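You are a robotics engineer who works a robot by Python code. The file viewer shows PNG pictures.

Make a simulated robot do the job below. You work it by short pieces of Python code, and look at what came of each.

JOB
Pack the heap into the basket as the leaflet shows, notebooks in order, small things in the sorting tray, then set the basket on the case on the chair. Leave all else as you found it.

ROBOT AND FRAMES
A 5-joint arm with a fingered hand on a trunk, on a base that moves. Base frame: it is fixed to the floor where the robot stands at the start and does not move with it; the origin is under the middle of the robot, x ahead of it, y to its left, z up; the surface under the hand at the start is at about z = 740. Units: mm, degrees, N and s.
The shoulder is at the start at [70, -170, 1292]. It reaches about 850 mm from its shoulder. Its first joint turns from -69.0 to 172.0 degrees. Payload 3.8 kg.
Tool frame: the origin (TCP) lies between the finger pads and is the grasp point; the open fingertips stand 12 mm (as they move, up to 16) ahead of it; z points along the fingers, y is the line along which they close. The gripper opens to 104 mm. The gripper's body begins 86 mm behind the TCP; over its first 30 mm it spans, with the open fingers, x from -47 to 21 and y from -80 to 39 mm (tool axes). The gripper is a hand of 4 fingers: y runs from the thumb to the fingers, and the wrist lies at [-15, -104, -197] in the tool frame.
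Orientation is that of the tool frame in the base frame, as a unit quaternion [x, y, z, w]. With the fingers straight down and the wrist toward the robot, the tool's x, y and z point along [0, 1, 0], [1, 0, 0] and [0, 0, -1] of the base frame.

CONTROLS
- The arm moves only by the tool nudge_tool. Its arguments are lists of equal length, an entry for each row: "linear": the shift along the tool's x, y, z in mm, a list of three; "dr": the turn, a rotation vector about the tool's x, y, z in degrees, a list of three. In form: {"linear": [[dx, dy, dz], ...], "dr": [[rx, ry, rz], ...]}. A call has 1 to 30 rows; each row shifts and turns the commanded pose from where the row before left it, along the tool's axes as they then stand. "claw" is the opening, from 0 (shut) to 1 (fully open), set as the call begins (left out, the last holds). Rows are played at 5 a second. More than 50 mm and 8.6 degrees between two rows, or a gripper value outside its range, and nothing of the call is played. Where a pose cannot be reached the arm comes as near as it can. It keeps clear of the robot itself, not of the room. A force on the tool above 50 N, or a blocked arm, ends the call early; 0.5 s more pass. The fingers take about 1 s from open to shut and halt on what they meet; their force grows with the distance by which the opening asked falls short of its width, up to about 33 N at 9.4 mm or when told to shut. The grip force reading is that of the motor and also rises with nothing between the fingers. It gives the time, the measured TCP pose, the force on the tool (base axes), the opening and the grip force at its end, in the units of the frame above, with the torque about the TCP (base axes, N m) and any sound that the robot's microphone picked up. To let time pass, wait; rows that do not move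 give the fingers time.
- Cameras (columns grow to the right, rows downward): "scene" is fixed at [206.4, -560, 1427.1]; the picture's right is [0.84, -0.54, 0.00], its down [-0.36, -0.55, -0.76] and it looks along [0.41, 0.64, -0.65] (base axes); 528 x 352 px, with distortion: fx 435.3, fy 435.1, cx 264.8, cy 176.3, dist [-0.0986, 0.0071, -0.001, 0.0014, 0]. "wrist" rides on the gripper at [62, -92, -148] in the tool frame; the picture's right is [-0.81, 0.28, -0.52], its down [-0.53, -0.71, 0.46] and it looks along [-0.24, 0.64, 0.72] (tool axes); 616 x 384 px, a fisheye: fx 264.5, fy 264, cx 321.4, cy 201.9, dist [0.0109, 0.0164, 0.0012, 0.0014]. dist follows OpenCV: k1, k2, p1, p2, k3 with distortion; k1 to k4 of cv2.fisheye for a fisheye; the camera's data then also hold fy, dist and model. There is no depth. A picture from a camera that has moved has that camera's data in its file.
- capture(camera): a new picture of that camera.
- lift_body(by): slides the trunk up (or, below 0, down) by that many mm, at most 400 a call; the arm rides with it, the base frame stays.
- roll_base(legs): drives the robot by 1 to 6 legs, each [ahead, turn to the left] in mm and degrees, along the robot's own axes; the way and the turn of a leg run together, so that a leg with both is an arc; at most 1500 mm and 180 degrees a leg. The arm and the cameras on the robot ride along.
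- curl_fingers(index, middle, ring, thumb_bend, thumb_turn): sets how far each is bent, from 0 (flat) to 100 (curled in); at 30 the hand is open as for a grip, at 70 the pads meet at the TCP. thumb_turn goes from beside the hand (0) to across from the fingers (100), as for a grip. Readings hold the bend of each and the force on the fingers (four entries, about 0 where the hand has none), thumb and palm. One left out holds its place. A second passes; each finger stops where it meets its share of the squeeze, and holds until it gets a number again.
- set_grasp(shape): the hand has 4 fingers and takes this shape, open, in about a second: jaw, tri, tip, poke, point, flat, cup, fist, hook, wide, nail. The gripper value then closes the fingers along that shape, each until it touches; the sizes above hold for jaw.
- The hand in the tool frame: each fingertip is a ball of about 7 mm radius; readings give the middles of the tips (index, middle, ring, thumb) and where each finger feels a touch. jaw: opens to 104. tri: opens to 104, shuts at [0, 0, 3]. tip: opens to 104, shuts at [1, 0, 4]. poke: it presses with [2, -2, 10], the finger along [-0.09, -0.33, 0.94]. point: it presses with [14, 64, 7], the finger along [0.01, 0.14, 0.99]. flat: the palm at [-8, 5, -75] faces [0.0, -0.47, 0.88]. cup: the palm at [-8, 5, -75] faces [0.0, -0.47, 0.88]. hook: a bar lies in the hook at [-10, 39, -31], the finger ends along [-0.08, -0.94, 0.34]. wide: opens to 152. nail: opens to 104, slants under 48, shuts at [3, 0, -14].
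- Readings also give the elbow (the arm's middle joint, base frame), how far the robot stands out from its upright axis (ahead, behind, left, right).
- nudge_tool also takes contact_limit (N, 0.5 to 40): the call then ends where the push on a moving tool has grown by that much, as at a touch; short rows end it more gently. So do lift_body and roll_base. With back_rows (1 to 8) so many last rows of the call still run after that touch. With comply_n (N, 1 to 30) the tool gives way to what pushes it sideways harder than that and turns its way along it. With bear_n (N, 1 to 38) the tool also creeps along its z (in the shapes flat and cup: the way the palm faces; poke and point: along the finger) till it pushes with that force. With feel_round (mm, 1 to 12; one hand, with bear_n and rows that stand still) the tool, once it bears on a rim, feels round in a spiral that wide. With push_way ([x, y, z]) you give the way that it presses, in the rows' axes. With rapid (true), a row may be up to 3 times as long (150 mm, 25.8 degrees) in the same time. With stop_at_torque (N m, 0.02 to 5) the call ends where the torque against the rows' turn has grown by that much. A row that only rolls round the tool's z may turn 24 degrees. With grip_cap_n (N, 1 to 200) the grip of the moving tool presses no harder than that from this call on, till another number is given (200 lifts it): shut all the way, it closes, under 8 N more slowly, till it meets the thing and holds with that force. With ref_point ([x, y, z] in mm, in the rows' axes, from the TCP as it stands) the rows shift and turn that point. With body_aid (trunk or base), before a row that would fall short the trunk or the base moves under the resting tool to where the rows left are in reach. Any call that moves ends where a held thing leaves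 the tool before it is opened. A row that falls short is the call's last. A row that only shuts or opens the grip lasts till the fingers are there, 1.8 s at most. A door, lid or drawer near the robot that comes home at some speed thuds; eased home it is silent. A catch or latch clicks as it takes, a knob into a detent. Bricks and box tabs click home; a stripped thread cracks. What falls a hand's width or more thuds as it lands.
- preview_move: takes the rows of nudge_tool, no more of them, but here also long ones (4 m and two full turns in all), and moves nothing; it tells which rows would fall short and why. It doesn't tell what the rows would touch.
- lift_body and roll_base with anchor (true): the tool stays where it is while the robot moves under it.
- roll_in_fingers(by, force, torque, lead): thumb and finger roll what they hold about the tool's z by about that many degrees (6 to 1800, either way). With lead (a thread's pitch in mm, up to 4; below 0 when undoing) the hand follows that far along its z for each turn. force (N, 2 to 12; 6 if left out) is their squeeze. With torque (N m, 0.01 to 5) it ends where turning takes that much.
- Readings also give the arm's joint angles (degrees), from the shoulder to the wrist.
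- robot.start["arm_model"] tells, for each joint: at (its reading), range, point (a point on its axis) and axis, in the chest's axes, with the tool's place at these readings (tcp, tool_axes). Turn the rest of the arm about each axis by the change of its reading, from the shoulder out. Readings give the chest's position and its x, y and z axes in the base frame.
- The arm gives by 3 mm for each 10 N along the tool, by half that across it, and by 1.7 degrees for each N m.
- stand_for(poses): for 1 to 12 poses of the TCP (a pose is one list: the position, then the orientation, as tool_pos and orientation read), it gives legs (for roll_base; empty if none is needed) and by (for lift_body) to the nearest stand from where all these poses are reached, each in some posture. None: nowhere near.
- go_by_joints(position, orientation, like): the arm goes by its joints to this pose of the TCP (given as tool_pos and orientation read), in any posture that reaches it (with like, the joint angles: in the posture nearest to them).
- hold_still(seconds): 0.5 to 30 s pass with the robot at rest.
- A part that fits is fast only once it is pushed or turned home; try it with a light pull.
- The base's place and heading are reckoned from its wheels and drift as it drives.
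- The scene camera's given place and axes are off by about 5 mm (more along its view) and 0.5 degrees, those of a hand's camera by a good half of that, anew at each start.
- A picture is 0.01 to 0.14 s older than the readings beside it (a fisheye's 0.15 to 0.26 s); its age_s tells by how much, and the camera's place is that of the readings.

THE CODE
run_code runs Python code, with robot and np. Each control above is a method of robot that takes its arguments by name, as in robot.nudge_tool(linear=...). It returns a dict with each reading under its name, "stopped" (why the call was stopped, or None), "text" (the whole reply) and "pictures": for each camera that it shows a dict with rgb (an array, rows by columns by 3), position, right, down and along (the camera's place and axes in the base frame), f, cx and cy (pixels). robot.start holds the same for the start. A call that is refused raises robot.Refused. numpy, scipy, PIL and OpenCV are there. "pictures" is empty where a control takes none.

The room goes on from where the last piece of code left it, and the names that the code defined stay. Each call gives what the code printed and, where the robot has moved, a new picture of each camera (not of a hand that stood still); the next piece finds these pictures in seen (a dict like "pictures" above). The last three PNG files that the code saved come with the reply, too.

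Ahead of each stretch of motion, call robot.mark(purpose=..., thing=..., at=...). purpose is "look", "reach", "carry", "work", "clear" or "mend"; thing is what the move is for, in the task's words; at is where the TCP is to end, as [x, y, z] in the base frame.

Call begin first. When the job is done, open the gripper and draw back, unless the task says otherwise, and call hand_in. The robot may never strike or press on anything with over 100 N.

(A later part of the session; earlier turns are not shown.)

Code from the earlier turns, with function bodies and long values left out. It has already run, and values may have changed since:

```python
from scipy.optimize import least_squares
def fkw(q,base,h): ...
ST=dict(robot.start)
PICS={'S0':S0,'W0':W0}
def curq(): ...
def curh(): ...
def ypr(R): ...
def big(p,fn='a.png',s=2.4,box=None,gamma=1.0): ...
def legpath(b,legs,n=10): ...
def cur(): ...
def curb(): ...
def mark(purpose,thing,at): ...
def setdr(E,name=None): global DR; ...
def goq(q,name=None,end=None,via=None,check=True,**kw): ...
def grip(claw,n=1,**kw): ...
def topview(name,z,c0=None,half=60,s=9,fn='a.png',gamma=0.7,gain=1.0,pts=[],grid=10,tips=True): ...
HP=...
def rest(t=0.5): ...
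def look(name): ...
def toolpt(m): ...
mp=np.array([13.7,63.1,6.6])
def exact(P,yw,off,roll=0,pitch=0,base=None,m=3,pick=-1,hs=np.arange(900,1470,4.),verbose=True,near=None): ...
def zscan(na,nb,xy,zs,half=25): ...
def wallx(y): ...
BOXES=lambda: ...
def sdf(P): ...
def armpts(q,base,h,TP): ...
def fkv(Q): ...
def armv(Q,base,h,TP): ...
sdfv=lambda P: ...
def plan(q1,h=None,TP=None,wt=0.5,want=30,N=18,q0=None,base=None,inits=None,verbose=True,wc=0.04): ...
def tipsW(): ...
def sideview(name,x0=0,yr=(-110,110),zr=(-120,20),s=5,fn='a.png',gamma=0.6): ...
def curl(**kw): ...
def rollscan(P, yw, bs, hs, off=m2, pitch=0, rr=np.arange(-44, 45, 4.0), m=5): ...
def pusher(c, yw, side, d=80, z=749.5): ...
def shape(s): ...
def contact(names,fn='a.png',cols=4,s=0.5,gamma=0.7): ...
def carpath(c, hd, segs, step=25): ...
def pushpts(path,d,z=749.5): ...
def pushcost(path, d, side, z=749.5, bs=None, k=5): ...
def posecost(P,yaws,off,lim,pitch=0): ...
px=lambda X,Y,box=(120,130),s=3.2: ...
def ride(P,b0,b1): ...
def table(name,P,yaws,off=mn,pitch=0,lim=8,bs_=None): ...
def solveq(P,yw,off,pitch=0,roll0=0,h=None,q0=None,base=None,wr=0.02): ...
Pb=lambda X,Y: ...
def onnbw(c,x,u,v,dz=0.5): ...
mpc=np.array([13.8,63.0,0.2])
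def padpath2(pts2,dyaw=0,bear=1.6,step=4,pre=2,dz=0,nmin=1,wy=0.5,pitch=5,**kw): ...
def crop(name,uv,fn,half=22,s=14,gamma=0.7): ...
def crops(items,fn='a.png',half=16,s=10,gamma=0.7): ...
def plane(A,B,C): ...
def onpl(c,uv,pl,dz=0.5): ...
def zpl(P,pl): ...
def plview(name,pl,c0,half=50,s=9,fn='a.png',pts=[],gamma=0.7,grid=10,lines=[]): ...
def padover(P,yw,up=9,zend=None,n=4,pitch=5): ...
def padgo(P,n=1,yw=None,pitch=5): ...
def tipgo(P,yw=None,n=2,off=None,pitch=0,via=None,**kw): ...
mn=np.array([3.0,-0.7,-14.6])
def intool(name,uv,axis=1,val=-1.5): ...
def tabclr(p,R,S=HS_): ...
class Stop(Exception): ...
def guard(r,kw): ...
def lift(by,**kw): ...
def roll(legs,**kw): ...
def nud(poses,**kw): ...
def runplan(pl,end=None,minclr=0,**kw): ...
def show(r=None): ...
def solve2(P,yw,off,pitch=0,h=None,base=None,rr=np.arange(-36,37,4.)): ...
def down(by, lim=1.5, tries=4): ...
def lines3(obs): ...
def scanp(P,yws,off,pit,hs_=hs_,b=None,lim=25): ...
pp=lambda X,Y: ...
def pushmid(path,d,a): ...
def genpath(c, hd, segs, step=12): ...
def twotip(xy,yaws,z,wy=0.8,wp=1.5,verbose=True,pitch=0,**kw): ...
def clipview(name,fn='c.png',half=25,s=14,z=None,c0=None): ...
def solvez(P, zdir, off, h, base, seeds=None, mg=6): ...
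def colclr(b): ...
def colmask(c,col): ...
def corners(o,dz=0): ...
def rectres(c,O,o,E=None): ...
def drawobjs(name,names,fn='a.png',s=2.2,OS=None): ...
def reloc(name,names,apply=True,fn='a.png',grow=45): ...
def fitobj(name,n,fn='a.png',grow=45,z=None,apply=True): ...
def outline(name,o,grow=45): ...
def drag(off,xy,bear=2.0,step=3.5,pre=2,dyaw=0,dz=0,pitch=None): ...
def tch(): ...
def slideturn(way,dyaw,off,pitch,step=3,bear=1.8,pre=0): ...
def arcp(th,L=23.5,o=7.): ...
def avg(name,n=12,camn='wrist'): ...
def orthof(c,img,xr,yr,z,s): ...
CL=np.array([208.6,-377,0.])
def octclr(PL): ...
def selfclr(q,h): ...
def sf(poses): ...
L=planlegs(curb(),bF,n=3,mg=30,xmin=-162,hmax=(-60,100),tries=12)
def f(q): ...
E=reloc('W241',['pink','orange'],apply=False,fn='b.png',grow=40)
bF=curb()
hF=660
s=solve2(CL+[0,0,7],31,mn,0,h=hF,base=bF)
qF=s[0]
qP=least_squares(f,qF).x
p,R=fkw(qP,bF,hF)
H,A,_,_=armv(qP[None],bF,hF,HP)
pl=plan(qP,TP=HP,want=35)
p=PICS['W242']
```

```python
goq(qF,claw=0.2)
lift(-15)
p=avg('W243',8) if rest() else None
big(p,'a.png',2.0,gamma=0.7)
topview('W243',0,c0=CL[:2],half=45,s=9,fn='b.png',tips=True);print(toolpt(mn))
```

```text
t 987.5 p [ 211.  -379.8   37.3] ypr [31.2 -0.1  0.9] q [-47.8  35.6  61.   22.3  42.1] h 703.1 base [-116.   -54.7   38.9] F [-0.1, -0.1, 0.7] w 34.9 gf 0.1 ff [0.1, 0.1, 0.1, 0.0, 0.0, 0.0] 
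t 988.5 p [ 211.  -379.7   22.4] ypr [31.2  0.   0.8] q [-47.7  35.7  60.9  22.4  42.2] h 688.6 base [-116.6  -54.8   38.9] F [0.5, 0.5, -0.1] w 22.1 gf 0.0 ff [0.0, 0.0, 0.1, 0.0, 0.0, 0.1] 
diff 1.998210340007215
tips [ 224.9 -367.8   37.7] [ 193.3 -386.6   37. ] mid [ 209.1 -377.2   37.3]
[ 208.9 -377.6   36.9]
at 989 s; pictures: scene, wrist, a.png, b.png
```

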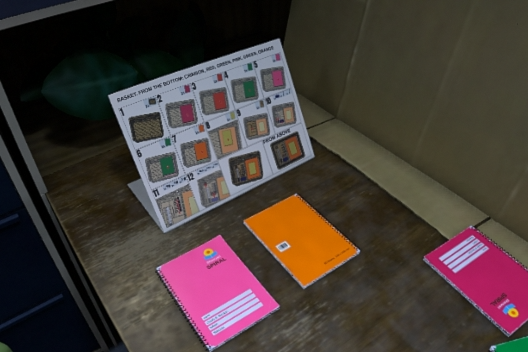

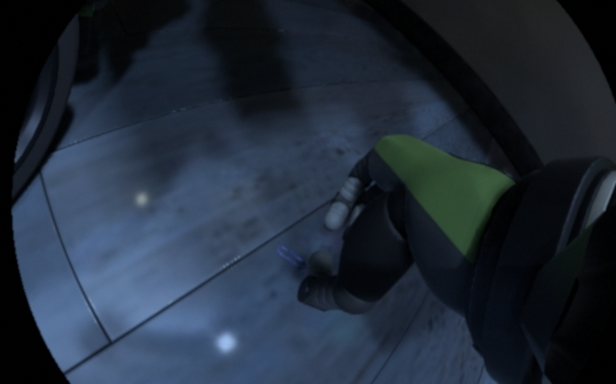

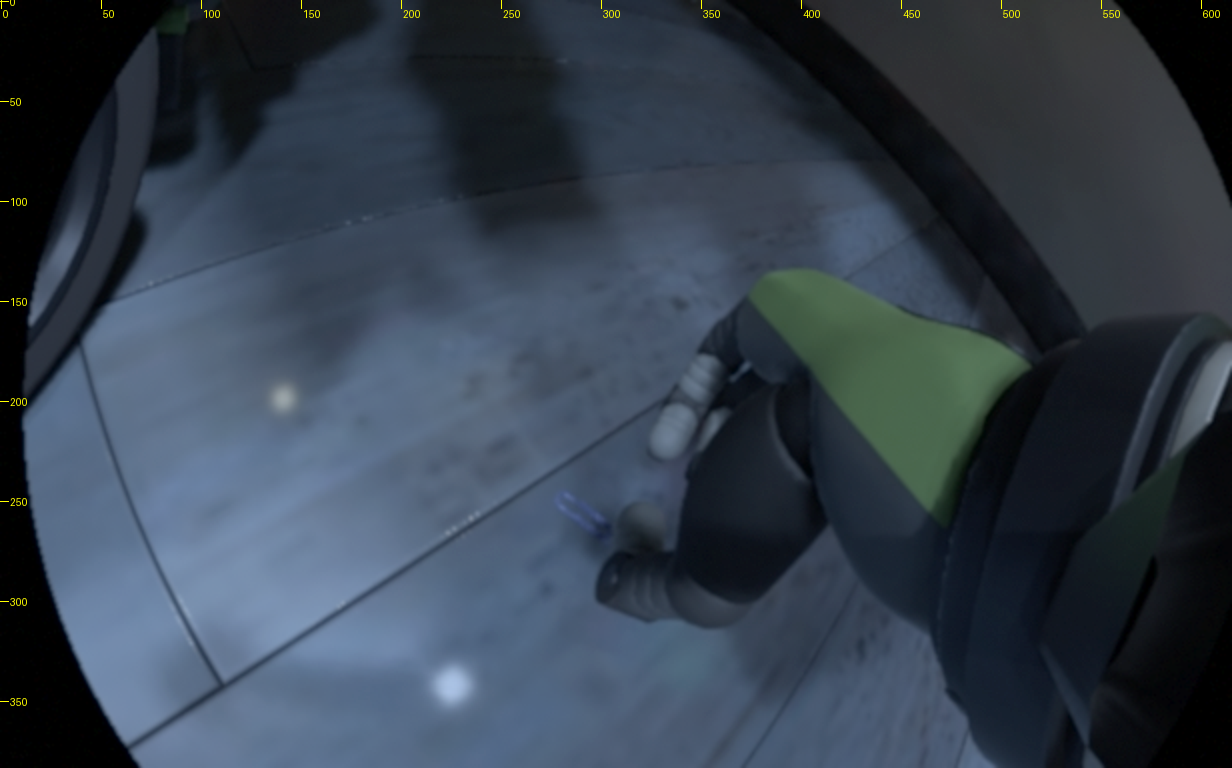

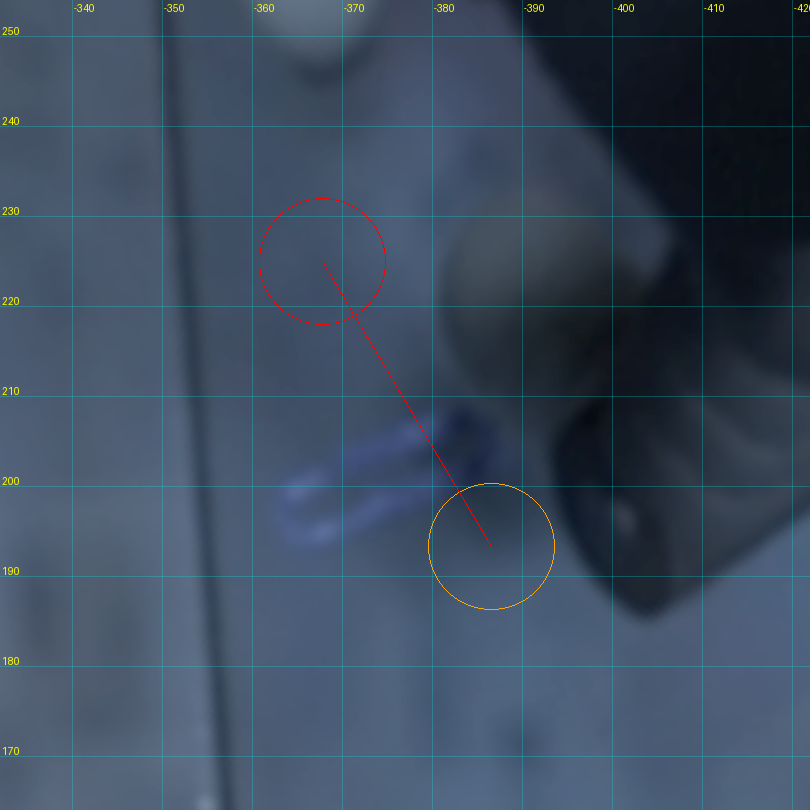

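```python
CL=np.array([200.8,-375.2,0.])
scanp(CL+[0,0,7],[21,24],mn,0,hs_=np.arange(640,770,5.),lim=15)
for h in (690,710,725):
    s=solve2(CL+[0,0,7],21,mn,0,h=h);print(h,selfclr(s[0],h))
```

```text
pit 0 yaw 21 [(640, 13), (650, 11), (660, 9), (670, 7), (680, 5), (690, 4), (700, 2), (710, 1), (720, 0), (730, -1), (740, -2)]
  pit 0 yaw 24 [(640, 10), (650, 8), (660, 6), (670, 5), (680, 3), (690, 2), (700, 0), (710, 0), (720, -1), (730, -3), (740, -4)]
solveq q [-41.  31.  51.  25.  47.] ypr [21.   0.   4.4] err 0.0 m 25
690 73.81286858824876
solveq q [-36.  28.  44.  26.  42.] ypr [21.  -0.   1.6] err 0.0 m 30
710 67.54523952533395
solveq q [-32.  27.  37.  29.  39.] ypr [21.   0.  -0.3] err 0.0 m 34
725 63.13620586443528
at 989 s; pictures: none, as the robot has not moved
```

```python
s=solve2(CL+[0,0,7],21,mn,0,h=713)
lift(728-curh());goq(s[0],claw=0.17)
rest();p=avg('W244',8)
topview('W244',0.5,c0=CL[:2],half=30,s=13,fn='b.png',tips=True,gamma=0.6);print(toolpt(mn));big(p,'a.png',8,box=(260,190,380,310),gamma=0.6)
```

```text
solveq q [-35.  28.  42.  27.  42.] ypr [21.  -0.   1.2] err 0.0 m 31
t 990.1 p [ 211.9 -379.9   61.4] ypr [31.2  0.   0.8] q [-47.8  35.7  61.   22.3  42.3] h 728.0 base [-115.5  -55.1   38.9] F [-0.3, -0.3, -0.1] w 22.2 gf 0.1 ff [0.1, 0.0, 0.0, 0.1, 0.1, 0.0] 
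t 990.9 p [ 202.3 -376.8    8.2] ypr [20.9 -0.2  1.4] q [-35.7  28.2  42.7  26.5  42. ] h 727.9 base [-115.6  -55.1   38.9] F [0.0, -0.8, 1.0] w 18.3 gf 0.0 ff [0.0, 0.0, 0.0, 0.1, 0.0, 0.0] 
diff 1.7405317122113997
tips [ 216.4 -368.7   21.6] [ 185.3 -380.5   22.7] mid [ 200.8 -374.6   22.2]
[ 200.7 -374.9   23. ]
at 991 s; pictures: scene, wrist, b.png, a.png
```

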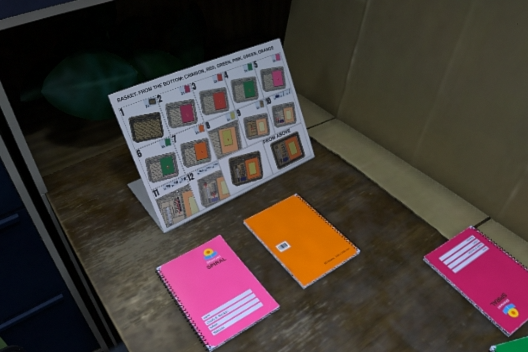

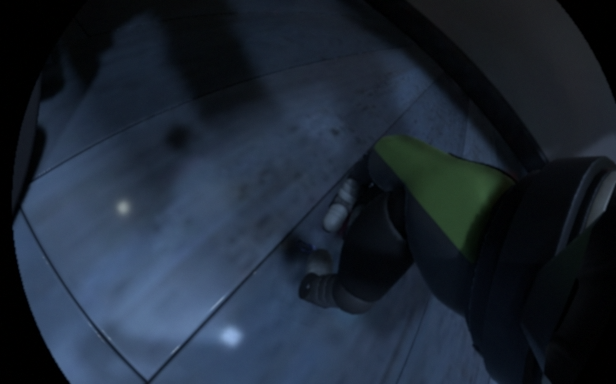

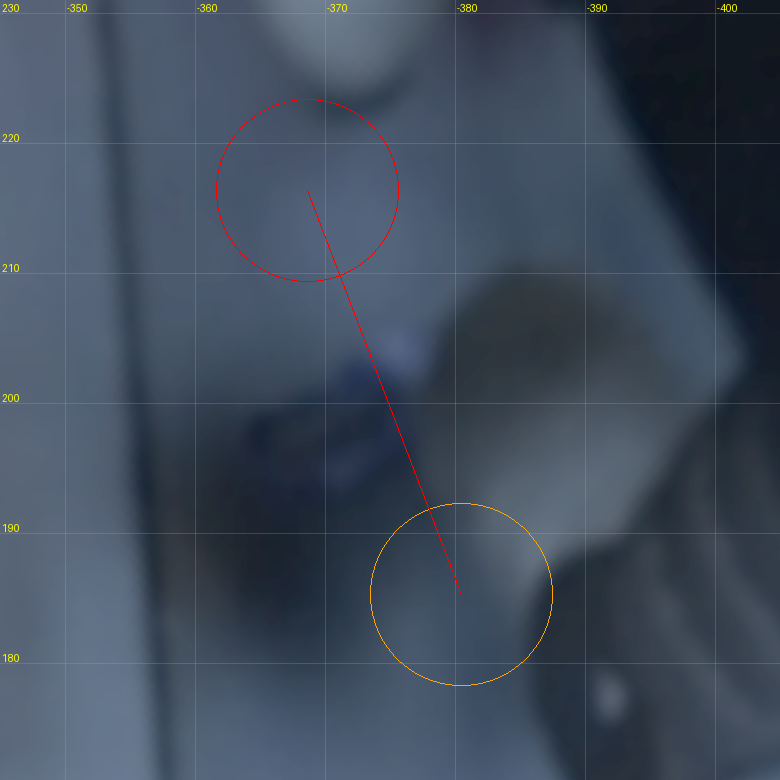

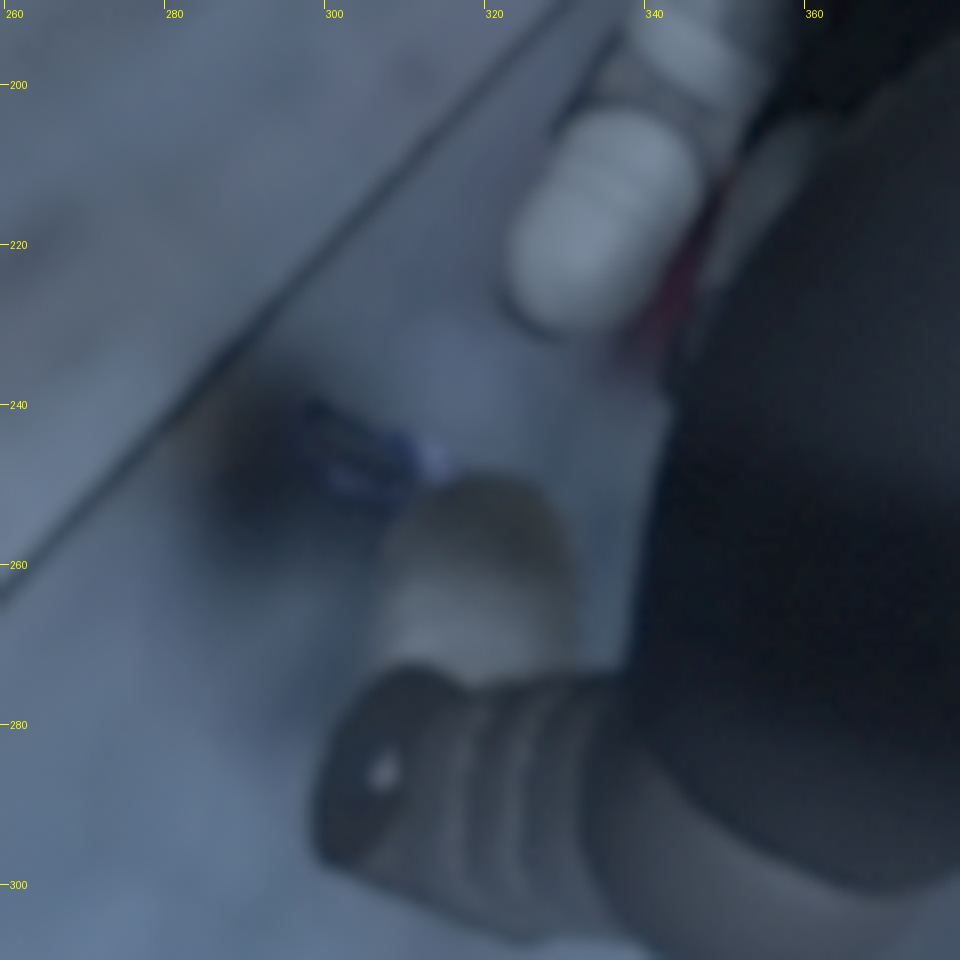

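```python
down(-20,lim=3);tch()
grip(0,n=5,grip_cap_n=5,bear_n=4);tch()
def zoomw(name,fn='a.png',box=(270,190,370,290),s=9,n=6):
    p=avg(name,n);big(p,fn,s,box=box,gamma=0.55)
zoomw('W245')
```

```text
t 993.1 p [ 203.  -377.    -6.6] ypr [21.1 -0.2  1.4] q [-36.4  28.6  43.9  25.9  42.3] h 710.8 base [-117.4  -54.3   38.9] F [0.7, -0.7, 2.1] w 17.5 gf 0.0 ff [1.9, 0.1, 0.1, 0.0, 0.0, 0.1] STOP the force on the tool changed by as much as was asked; the commanded pose is now the measured one
    ['touch: [[5.7, 14.6, -6.8], -, -, -]']
tips [2.7, 16.6, -13.7] [3.3, -17.1, -14.3] bend [73.0, 93.0, 95.0, 50.0, 100.0] ff [1.9, 0.1, 0.1, 0.0, 0.0, 0.1] F [0.7, -0.7, 2.1] ['touch: [[5.7, 14.6, -6.8], -, -, -]'] [[217.7, -368.9, 7.1], [186.1, -380.4, 7.8]]
t 996.6 p [ 202.1 -377.3   -7.5] ypr [20.9 -0.2  1.4] q [-36.2  28.5  43.8  25.9  42.3] h 710.9 base [-117.4  -54.3   38.9] F [-1.0, -0.9, 2.3] w 0.2 gf 5.0 ff [0.0, 0.0, 0.1, 0.1, 0.0, 0.0] STOP stopped in row 5: the held thing left the tool; the commanded pose is now the measured one
    ['mean force: [0.84, -0.67, 4.3]', 'stopped in row 5: the held thing left the tool; the commanded pose is now the measured one']
tips [4.8, 2.9, -14.6] [1.8, -7.4, -15.6] bend [77.0, 100.0, 100.0, 100.0, 100.0] ff [0.0, 0.0, 0.1, 0.1, 0.0, 0.0] F [-1.0, -0.9, 2.3] [] [[203.3, -372.1, 7.2], [194.8, -378.6, 8.2]]
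diff 1.2263454861111112
at 997 s; pictures: scene, wrist, a.png
```

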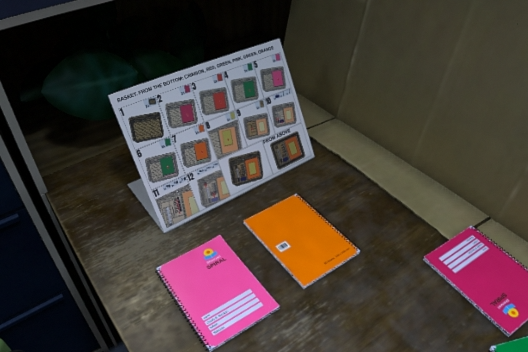

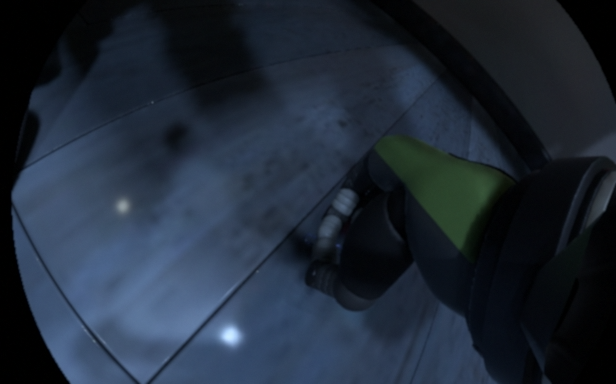

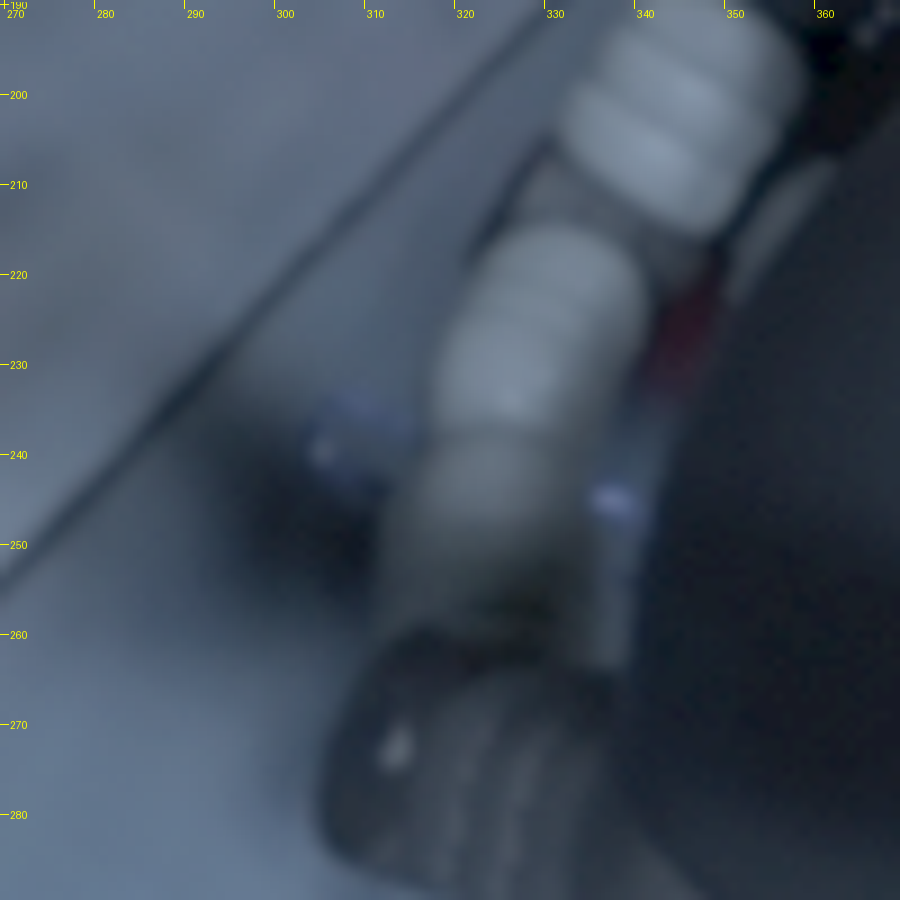

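```python
def nailgo(P,yw,pitch,claw=None,n=1):
    kw={} if claw is None else dict(claw=claw)
    return tipgo(P,yw=yw,n=n,off=mn,pitch=pitch,**kw)
P=toolpt(mn);print(P)
nailgo([P[0],P[1],12],21,2.5,claw=None)
grip(0.14,n=2);rest();p=avg('W246',8)
topview('W246',0.5,c0=CL[:2],half=30,s=13,fn='b.png',tips=True,gamma=0.55);tch()
```

```text
[ 200.6 -375.     7.2]
t 997.3 p [ 204.  -375.7   -3.1] ypr [21.4  2.2  3.4] q [-35.8  28.5  41.1  31.2  43. ] h 710.9 base [-117.3  -54.4   38.9] F [0.1, 0.1, -0.5] w 0.2 gf 4.9 ff [0.1, 0.0, 0.0, 0.1, 0.0, 0.1] 
t 998.4 p [ 203.7 -375.6   -3.3] ypr [21.4  2.1  3.4] q [-35.8  28.4  41.1  31.2  43. ] h 710.9 base [-117.3  -54.4   38.9] F [-1.2, -0.2, 0.8] w 14.5 gf 0.0 ff [0.0, 0.1, 0.1, 0.0, 0.1, 0.0] 
    ['mean force: [-0.08, 0.1, -0.13]']
diff 0.908556829455267
tips [ 216.7 -368.5   10. ] [ 189.5 -378.8   10.7] mid [ 203.1 -373.6   10.3]
tips [2.6, 15.2, -12.6] [3.1, -13.8, -14.3] bend [73.0, 93.0, 95.0, 50.0, 100.0] ff [0.0, 0.1, 0.0, 0.1, 0.1, 0.0] F [-0.4, 0.5, -0.4] [] [[216.7, -368.5, 10.0], [189.5, -378.8, 10.7]]
at 999 s; pictures: scene, wrist, b.png
```

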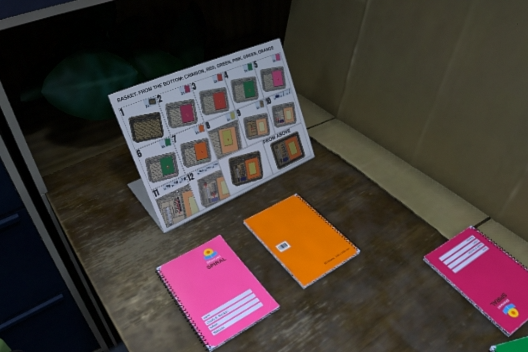

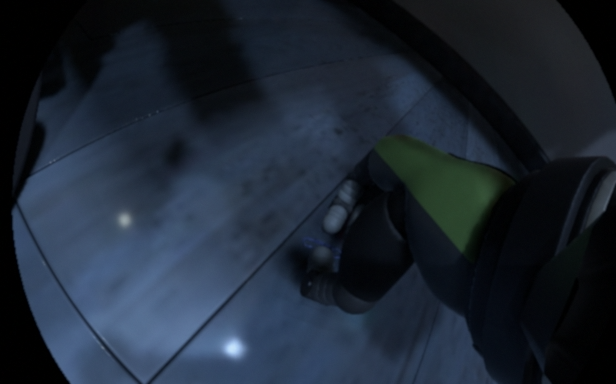

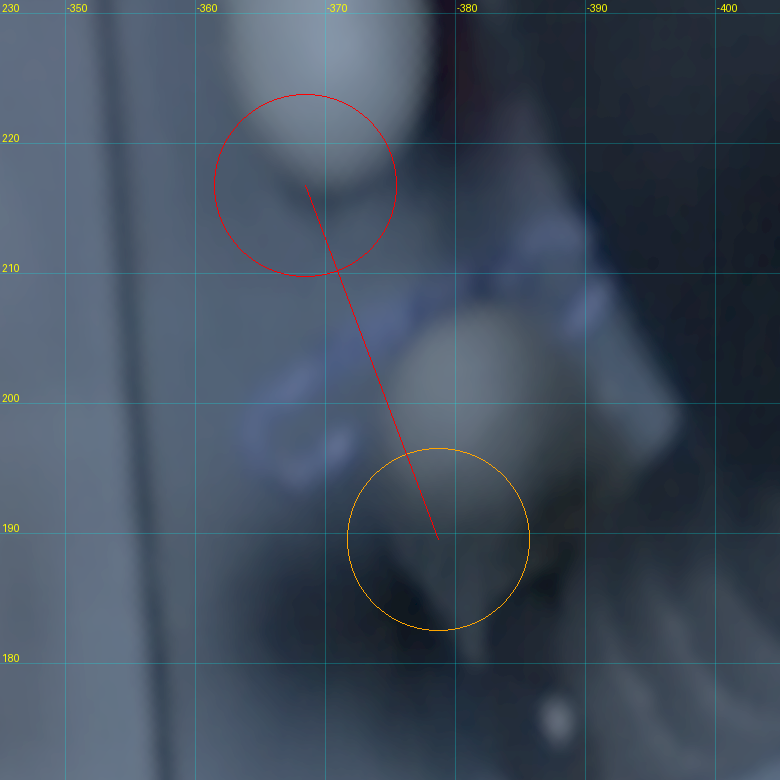

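```python
def midoff(): T=np.array(ST['fingertips']);return (T[0]+T[3])/2
tipgo([204,-377.7,10],yw=29,n=1,off=midoff(),pitch=3.5);tch()
grip(0.14,n=8,bear_n=12);tch()
```

```text
t 999.6 p [ 205.6 -381.7   -2.6] ypr [28.   3.3 -1.6] q [-35.1  28.4  39.4  33.2  34.8] h 710.9 base [-117.3  -54.4   38.9] F [-0.9, 0.1, 0.2] w 14.6 gf 0.0 ff [0.1, 0.1, 0.1, 0.0, 0.0, 0.0] 
tips [2.6, 15.2, -12.6] [3.1, -13.8, -14.3] bend [73.0, 93.0, 95.0, 50.0, 100.0] ff [0.1, 0.1, 0.1, 0.0, 0.0, 0.0] F [-0.9, 0.1, 0.2] [] [[217.0, -372.3, 10.8], [191.1, -385.4, 10.8]]
t 1000.3 p [ 206.1 -380.9   -7.1] ypr [28.   3.3 -1.7] q [-34.1  28.   37.6  34.1  34. ] h 710.9 base [-117.4  -54.4   38.9] F [0.0, -0.7, 1.0] w 14.6 gf 0.0 ff [0.0, 0.0, 0.1, 0.1, 1.0, 0.0] 
    ['mean force: [0.08, -0.48, 0.41]', 'touch: [-, -, -, [2.6, -16.1, -7.5]]', 'out of reach, approached as far as the arm can: row 2 (row 2: the arm is stretched; short by 0.0 mm and 0.0 degrees)']
tips [2.6, 15.2, -12.6] [3.1, -13.8, -14.3] bend [73.0, 93.0, 95.0, 50.0, 100.0] ff [0.0, 0.0, 0.1, 0.1, 1.0, 0.0] F [0.0, -0.7, 1.0] ['touch: [-, -, -, [2.6, -16.1, -7.5]]'] [[217.4, -371.5, 6.3], [191.5, -384.7, 6.3]]
at 1000 s; pictures: scene, wrist
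```

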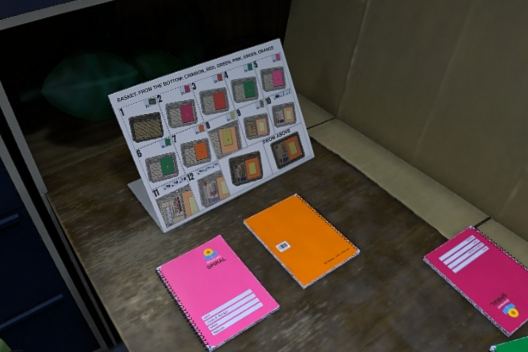

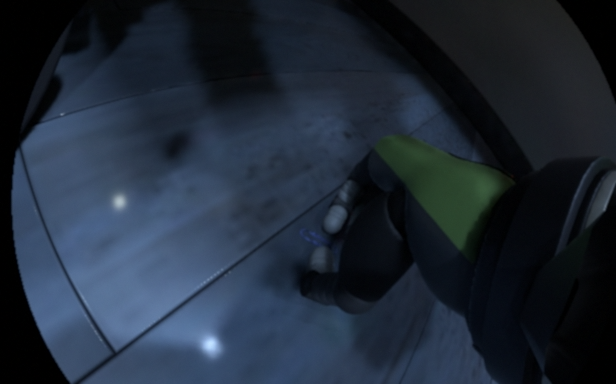

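```python
lift(-4);tch();zoomw('W247')
```

```text
t 1000.9 p [ 204.9 -382.    -7.1] ypr [28.1  3.4 -1.7] q [-34.6  28.2  38.3  33.9  34.4] h 707.6 base [-117.   -54.2   38.9] F [-4.5, 2.7, 16.5] w 16.3 gf 0.2 ff [4.3, 0.0, 0.0, 0.1, 12.4, 0.0] 
    ['touch: [[7.4, 10.1, -7.8], -, -, [1.1, -15.6, -9.3]]']
tips [1.9, 14.7, -13.4] [2.3, -14.9, -16.8] bend [73.0, 93.0, 95.0, 50.0, 100.0] ff [4.3, 0.0, 0.0, 0.1, 12.4, 0.0] F [-4.5, 2.7, 16.5] ['touch: [[7.4, 10.1, -7.8], -, -, [1.1, -15.6, -9.3]]'] [[216.1, -373.4, 7.1], [189.6, -387.0, 8.7]]
diff 0.7848222740800865
at 1001 s; pictures: scene, wrist, a.png
```

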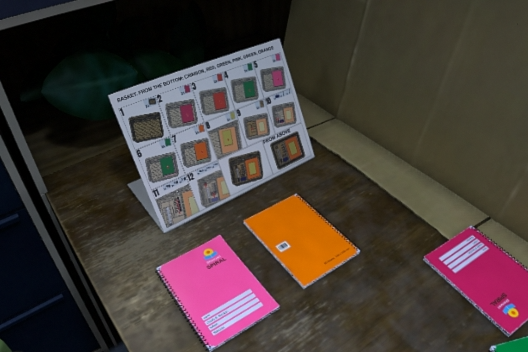

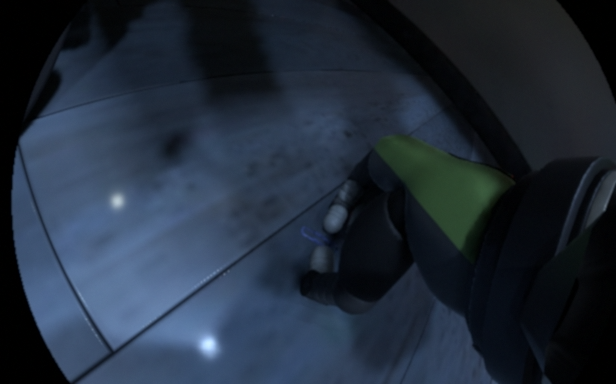

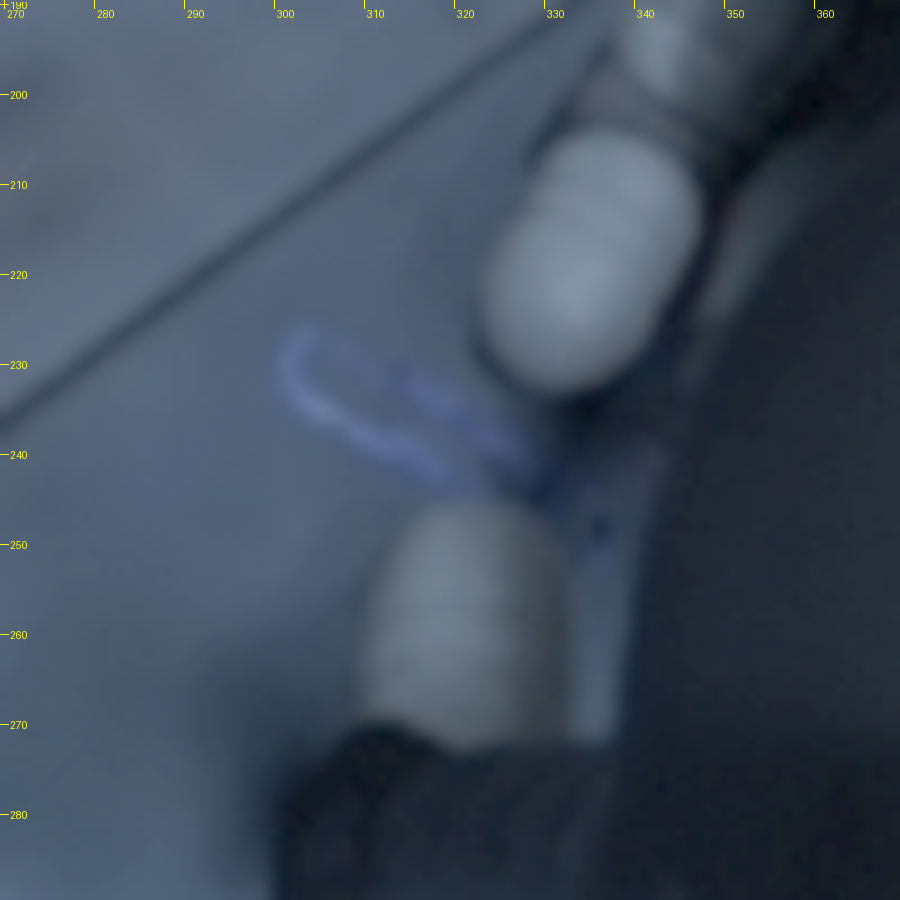

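```python
grip(0,n=5,grip_cap_n=6);tch();zoomw('W248')
```

```text
t 1002.4 p [ 205.9 -381.9   -7.4] ypr [28.   3.5 -1.6] q [-34.5  28.3  38.3  33.8  34.5] h 707.5 base [-116.7  -54.4   38.9] F [-0.2, -0.2, 11.4] w 6.2 gf 6.7 ff [7.4, 0.1, 0.1, 0.0, 8.9, 0.0] 
    ['mean force: [-0.9, 1.16, 15.28]', 'touch: [[4.2, 5.1, -7.7], -, -, [1.6, -9.8, -9.4]]']
tips [4.0, 6.4, -15.3] [3.4, -12.2, -16.4] bend [76.0, 94.0, 96.0, 50.0, 100.0] ff [7.4, 0.1, 0.1, 0.0, 8.9, 0.0] F [-0.2, -0.2, 11.4] ['touch: [[4.2, 5.1, -7.7], -, -, [1.6, -9.8, -9.4]]'] [[208.7, -375.5, 8.1], [192.5, -384.7, 8.1]]
diff 2.31478851010101
at 1002 s; pictures: scene, wrist, a.png
```

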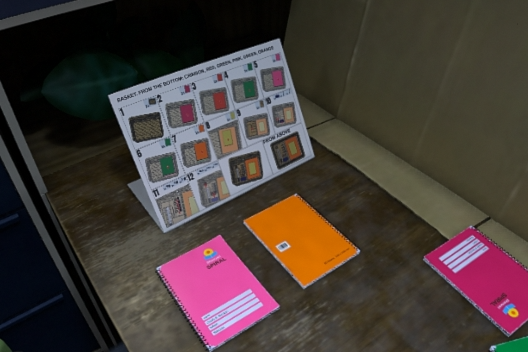

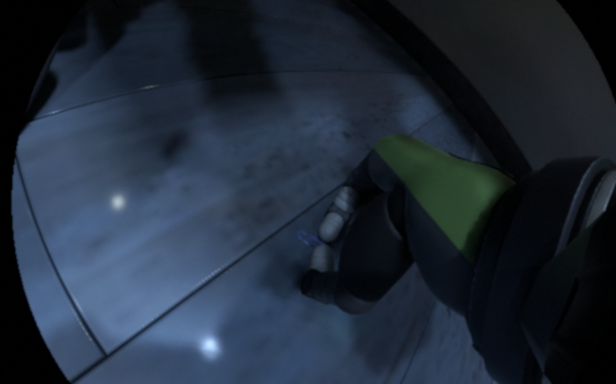

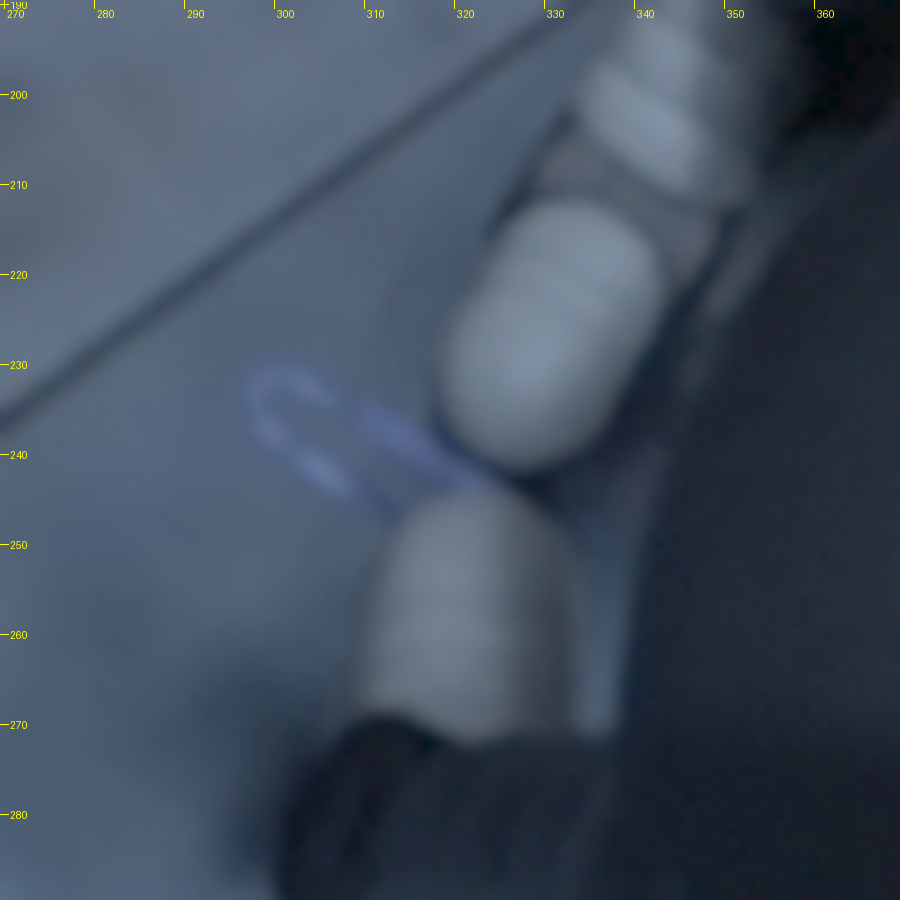

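```python
grip(0,n=1,grip_cap_n=3);tch()
lift(3,contact_limit=40);tch()
lift(5,contact_limit=40);tch();zoomw('W249')
```

```text
t 1003.0 p [ 205.  -382.7   -8.7] ypr [28.   3.3 -1.8] q [-34.5  28.2  38.1  34.   34.3] h 707.6 base [-116.7  -54.5   38.9] F [-0.4, -0.8, 8.9] w 3.4 gf 3.8 ff [5.6, 0.1, 0.0, 0.1, 5.6, 0.0] 
    ['mean force: [-1.27, -0.47, 8.43]', 'touch: [[8.1, 2.5, -10.1], -, -, [4.0, -9.0, -10.1]]']
tips [5.0, 3.2, -15.4] [2.3, -10.9, -17.6] bend [77.0, 98.0, 99.0, 100.0, 100.0] ff [5.6, 0.1, 0.0, 0.1, 5.6, 0.0] F [-0.4, -0.8, 8.9] ['touch: [[8.1, 2.5, -10.1], -, -, [4.0, -9.0, -10.1]]'] [[204.5, -376.7, 6.7], [193.2, -385.7, 8.2]]
t 1004.0 p [ 204.5 -381.1   -6.6] ypr [28.3  3.2 -1.4] q [-35.2  28.4  39.4  33.4  34.6] h 705.8 base [-117.1  -55.3   38.9] F [-0.6, -0.6, 4.3] w 0.0 gf 2.7 ff [3.3, 0.1, 0.0, 0.0, 0.1, 0.0] 
    ['touch: [[7.2, 0.5, -8.8], -, -, -]']
tips [4.3, 2.6, -15.7] [2.0, -10.2, -15.7] bend [77.0, 98.0, 99.0, 50.0, 100.0] ff [3.3, 0.1, 0.0, 0.0, 0.1, 0.0] F [-0.6, -0.6, 4.3] ['touch: [[7.2, 0.5, -8.8], -, -, -]'] [[203.8, -376.1, 9.1], [193.6, -384.2, 8.5]]
t 1005.2 p [ 206.4 -381.3   -3.7] ypr [27.9  3.3 -1.8] q [-34.   27.9  37.4  34.2  34. ] h 713.4 base [-116.3  -54.5   38.9] F [-0.8, -0.1, 0.4] w 0.0 gf 2.9 ff [0.0, 0.1, 0.1, 0.0, 0.0, 0.0] STOP the held thing left the tool; the commanded pose is now the measured one
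Traceback (most recent call last):
  File "code478", line 3, in <module>
    lift(5,contact_limit=40);tch();zoomw('W249')
    ~~~~^^^^^^^^^^^^^^^^^^^^
  File "code334", line 9, in lift
    r=upd(robot.lift_body(by=float(round(by,1)),**kw));show(r);return guard(r,kw)
                                                                      ~~~~~^^^^^^
  File "code334", line 4, in guard
    if s and not ('as much as was asked' in s and 'contact_limit' in kw): raise Stop(s)
                                                                          ^^^^^^^^^^^^^
Stop: the held thing left the tool; the commanded pose is now the measured one
at 1005 s; pictures: scene, wrist
```

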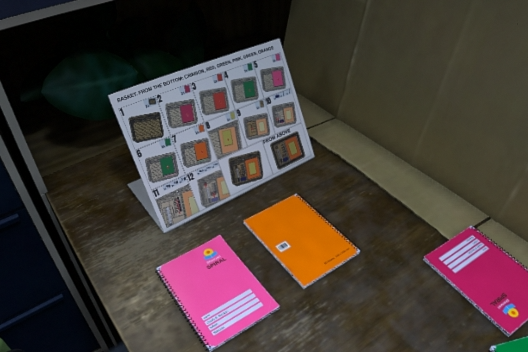

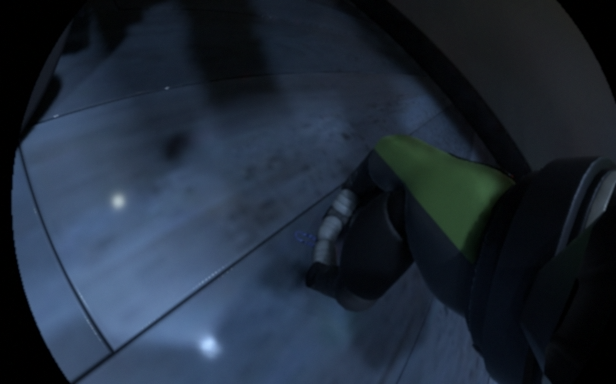

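```python
print(mp,mpc)
scanp(CL+[0,0,7],range(-180,180,15),mn,0,hs_=np.arange(550,770,10.),lim=12)
rest();p=avg('W249',8);topview('W249',0.5,c0=CL[:2],half=30,s=13,fn='b.png',tips=True,gamma=0.55)
big(PICS['W242'],'a.png',10,box=(260,280,350,360),gamma=0.6);big(PICS['W242'],'c.png',10,box=(310,150,400,230),gamma=0.6)
```

```text
[13.7 63.1  6.6] [13.8 63.   0.2]
  pit 0 yaw -120 [(720, 11), (740, 10), (760, 8)]
  pit 0 yaw -105 [(620, 11), (640, 9), (660, 8), (680, 6), (700, 4), (720, 2), (740, 0), (760, -1)]
  pit 0 yaw -90 [(550, 9), (570, 7), (590, 6), (610, 4), (630, 2), (650, 0), (670, -1), (690, -4), (710, -6), (730, -9)]
  pit 0 yaw -75 [(550, 1), (570, 0), (590, -3), (610, -5), (630, -8), (650, -11)]
  pit 0 yaw -60 [(550, -9)]
  pit 0 yaw 15 [(680, 10), (700, 7), (720, 4)]
  pit 0 yaw 30 [(620, 9), (640, 5), (660, 2), (680, 0), (700, -3), (720, -5), (740, -8)]
  pit 0 yaw 45 [(600, 3), (620, 0), (640, -4), (660, -7), (680, -10)]
  pit 0 yaw 60 [(600, -6), (620, -11)]
diff 2.8698578981782106
tips [ 206.4 -376.4   10.7] [ 196.3 -383.4   11.8] mid [ 201.4 -379.9   11.3]
at 1006 s; pictures: scene, wrist, b.png, a.png, c.png
```

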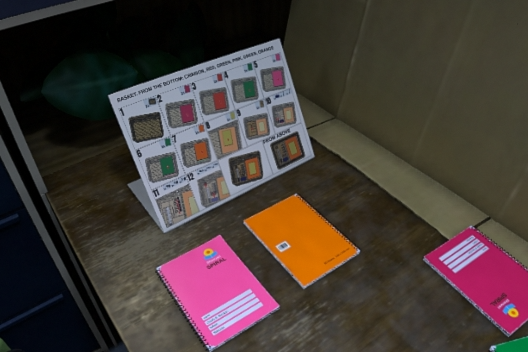

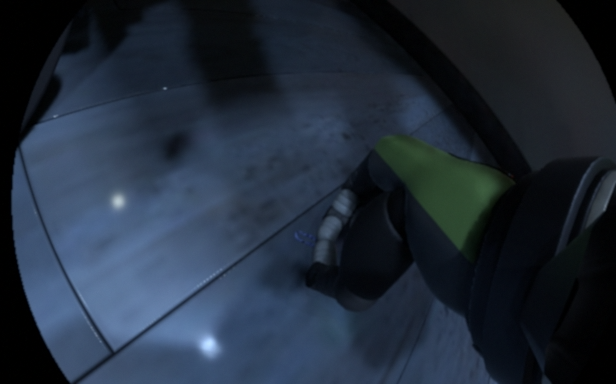

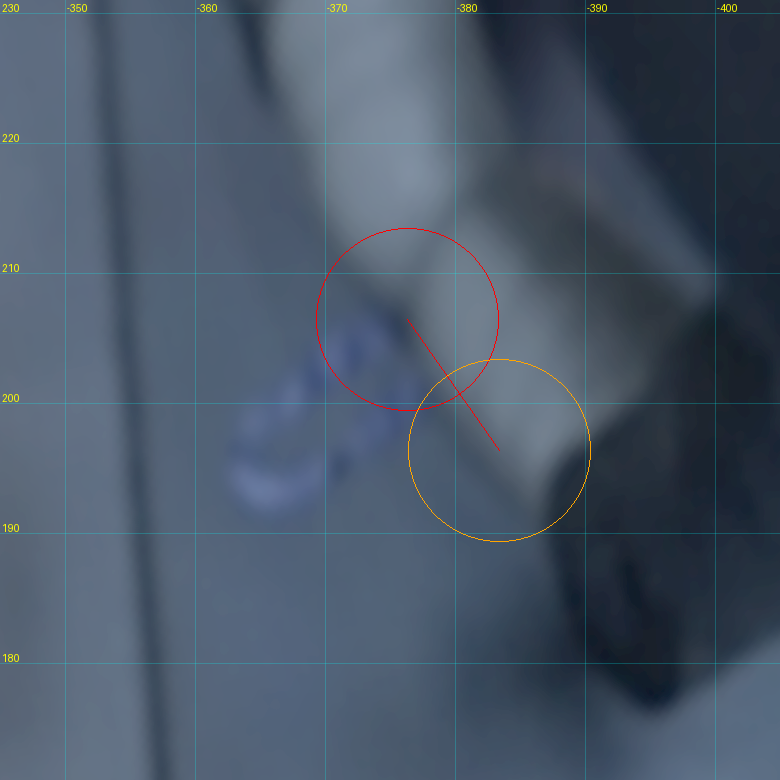

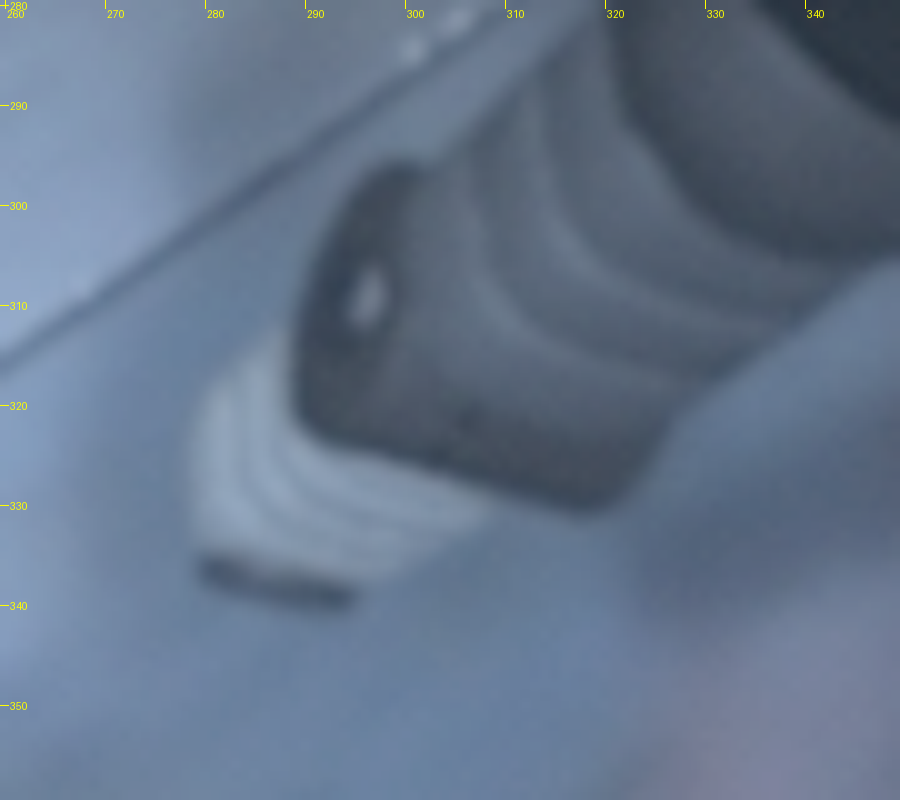

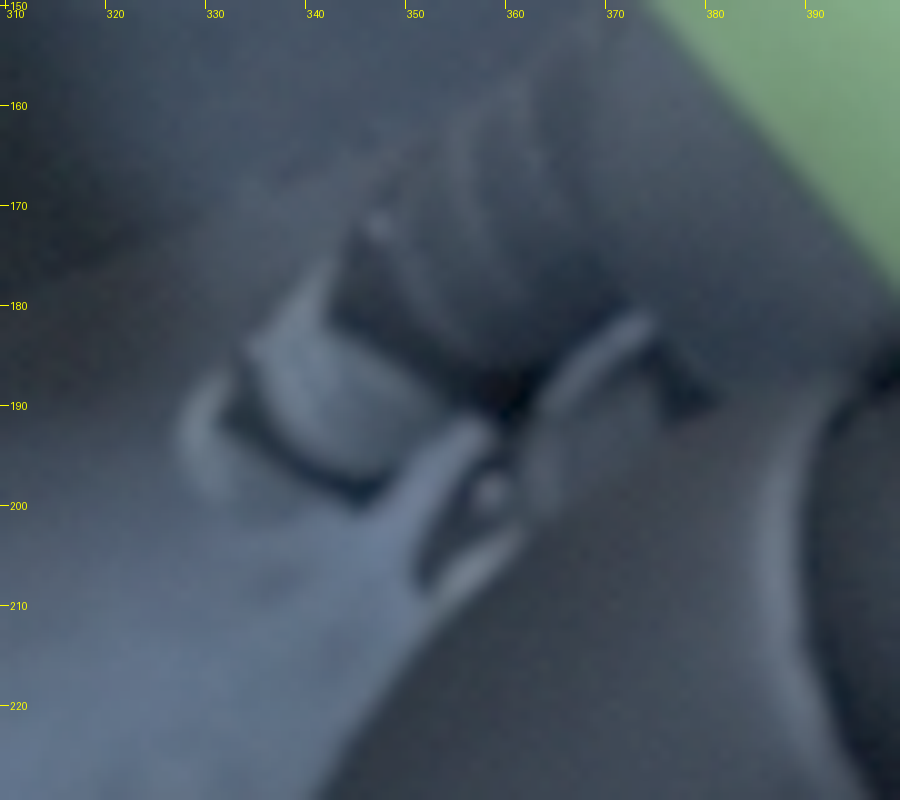

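```python
CL=np.array([203,-377.,0]);b=curb()
for l in [(0,0),(0,10),(0,20),(0,30),(0,-15),(-40,10),(40,10),(-40,20),(40,20)]:
    bb=legpath(b,[l])[-1];hs=np.arange(555,770,10.);ro,q=rollscan(CL+[0,0,7],-55,bb,hs,off=mn,pitch=0)
    k=np.nanargmin(np.abs(ro[0])) if np.isfinite(ro).any() else None
    if k is not None: print(l,bb.round(),hs[k],round(ro[0,k],1),q[0,k].round(),round(selfclr(q[0,k],hs[k])))
```

```text
(0, 0) [-116.  -55.   39.] 555.0 -15.7 [-54.  42. 110. -81. 117.] 23
(0, 10) [-116.  -55.   49.] 585.0 -15.2 [-58.  37. 101. -73. 126.] 32
(0, 20) [-116.  -55.   59.] 615.0 -15.4 [-60.  31.  91. -65. 131.] 31
(0, 30) [-116.  -55.   69.] 645.0 -15.3 [-59.  25.  79. -56. 136.] 18
(-40, 10) [-145.  -82.   49.] 565.0 -9.0 [-60.  41. 107. -74. 132.] 31
(40, 10) [-88. -27.  49.] 595.0 -20.6 [-59.  35.  97. -72. 122.] 33
(-40, 20) [-142.  -85.   59.] 605.0 -11.1 [-59.  34.  96. -67. 135.] 32
(40, 20) [-90. -25.  59.] 625.0 -19.8 [-60.  29.  86. -62. 128.] 29
at 1006 s; pictures: none, as the robot has not moved
```

```python
def feel(n=3):
    out={0:[],3:[]};ff=[]
    for i in range(n):
        r=rest(0.5);T=np.array(r['fingertips']);R=cur()[1];ff.append([r['finger forces'][0],r['finger forces'][4]])
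        for k in (0,3):
            if r.get('touch') and r['touch'][k] is not None: out[k].append(np.array(r['touch'][k])-T[k])
    print('w',ST['gripper_width'],'ff',np.mean(ff,0),'z',tipsW()[[0,3],2],'sep',round(np.linalg.norm(T[0]-T[3]),1),'index',np.round(out[0],1).tolist(),'thumb',np.round(out[3],1).tolist(),T[[0,3]].tolist())
tipgo([202.5,-377.5,11.5],yw=33,n=2,off=mn,pitch=0,claw=0.33,grip_cap_n=8);tch()
down(-8,lim=4);feel()
```

```text
t 1006.5 p [ 202.  -380.1   -3.7] ypr [32.9 -0.5 -6.6] q [-37.4  28.6  46.3  25.   28.2] h 713.4 base [-116.4  -54.5   38.9] F [-0.1, -0.3, -0.9] w 32.7 gf 0.0 ff [0.0, 0.0, 0.1, 0.0, 0.1, 0.0] 
tips [2.2, 23.5, -14.0] [1.8, -23.8, -15.1] bend [69.0, 94.0, 95.0, 50.0, 100.0] ff [0.0, 0.0, 0.1, 0.0, 0.1, 0.0] F [-0.1, -0.3, -0.9] [] [[219.8, -364.1, 9.8], [180.3, -390.0, 11.3]]
t 1007.6 p [ 204.6 -380.5   -5.7] ypr [32.9 -0.5 -6.3] q [-38.1  29.   47.5  24.7  28.8] h 708.6 base [-117.7  -55.5   38.9] F [-1.3, -0.1, 3.7] w 34.2 gf 0.1 ff [3.5, 0.1, 0.0, 0.0, 0.0, 0.1] STOP the force on the tool changed by as much as was asked; the commanded pose is now the measured one
    ['touch: [[5.0, 20.4, -7.0], -, -, -]']
w 33.9 ff [5.3 0. ] z [7.9 8.5] sep 48.2 index [[2.7, -3.9, 7.0], [3.3, -3.6, 6.8], [3.0, -3.9, 6.2]] thumb [] [[2.2, 23.5, -14.0], [1.9, -24.7, -14.4]]
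at 1009 s; pictures: scene, wrist
```

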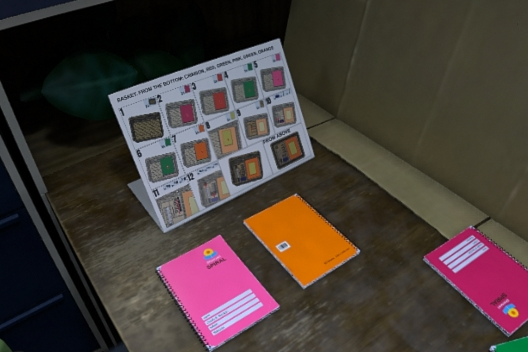

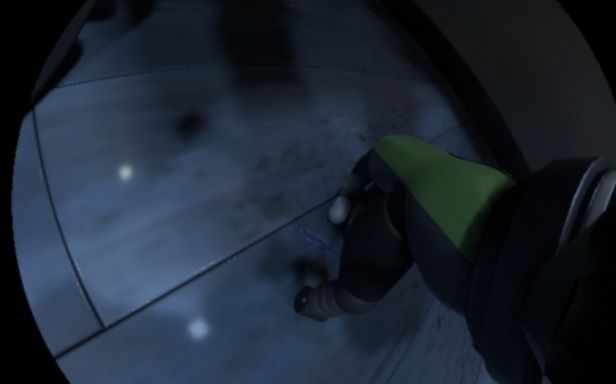

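```python
lift(-1.5);feel(2)
```

```text
t 1009.7 p [ 205.4 -380.7   -7. ] ypr [32.9  0.  -6.3] q [-37.8  28.9  46.6  25.6  28.6] h 708.6 base [-117.9  -55.3   38.9] F [-3.0, 1.2, 9.5] w 33.9 gf 0.1 ff [9.5, 0.1, 0.1, 0.1, 0.0, 0.0] 
    ['touch: [[5.4, 20.0, -6.8], -, -, -]']
w 34.2 ff [9.5 0. ] z [7.3 6.9] sep 48.5 index [[4.3, -3.1, 8.2], [3.3, -3.9, 8.4]] thumb [] [[1.4, 23.8, -14.7], [1.9, -24.7, -14.4]]
at 1011 s; pictures: scene, wrist
```

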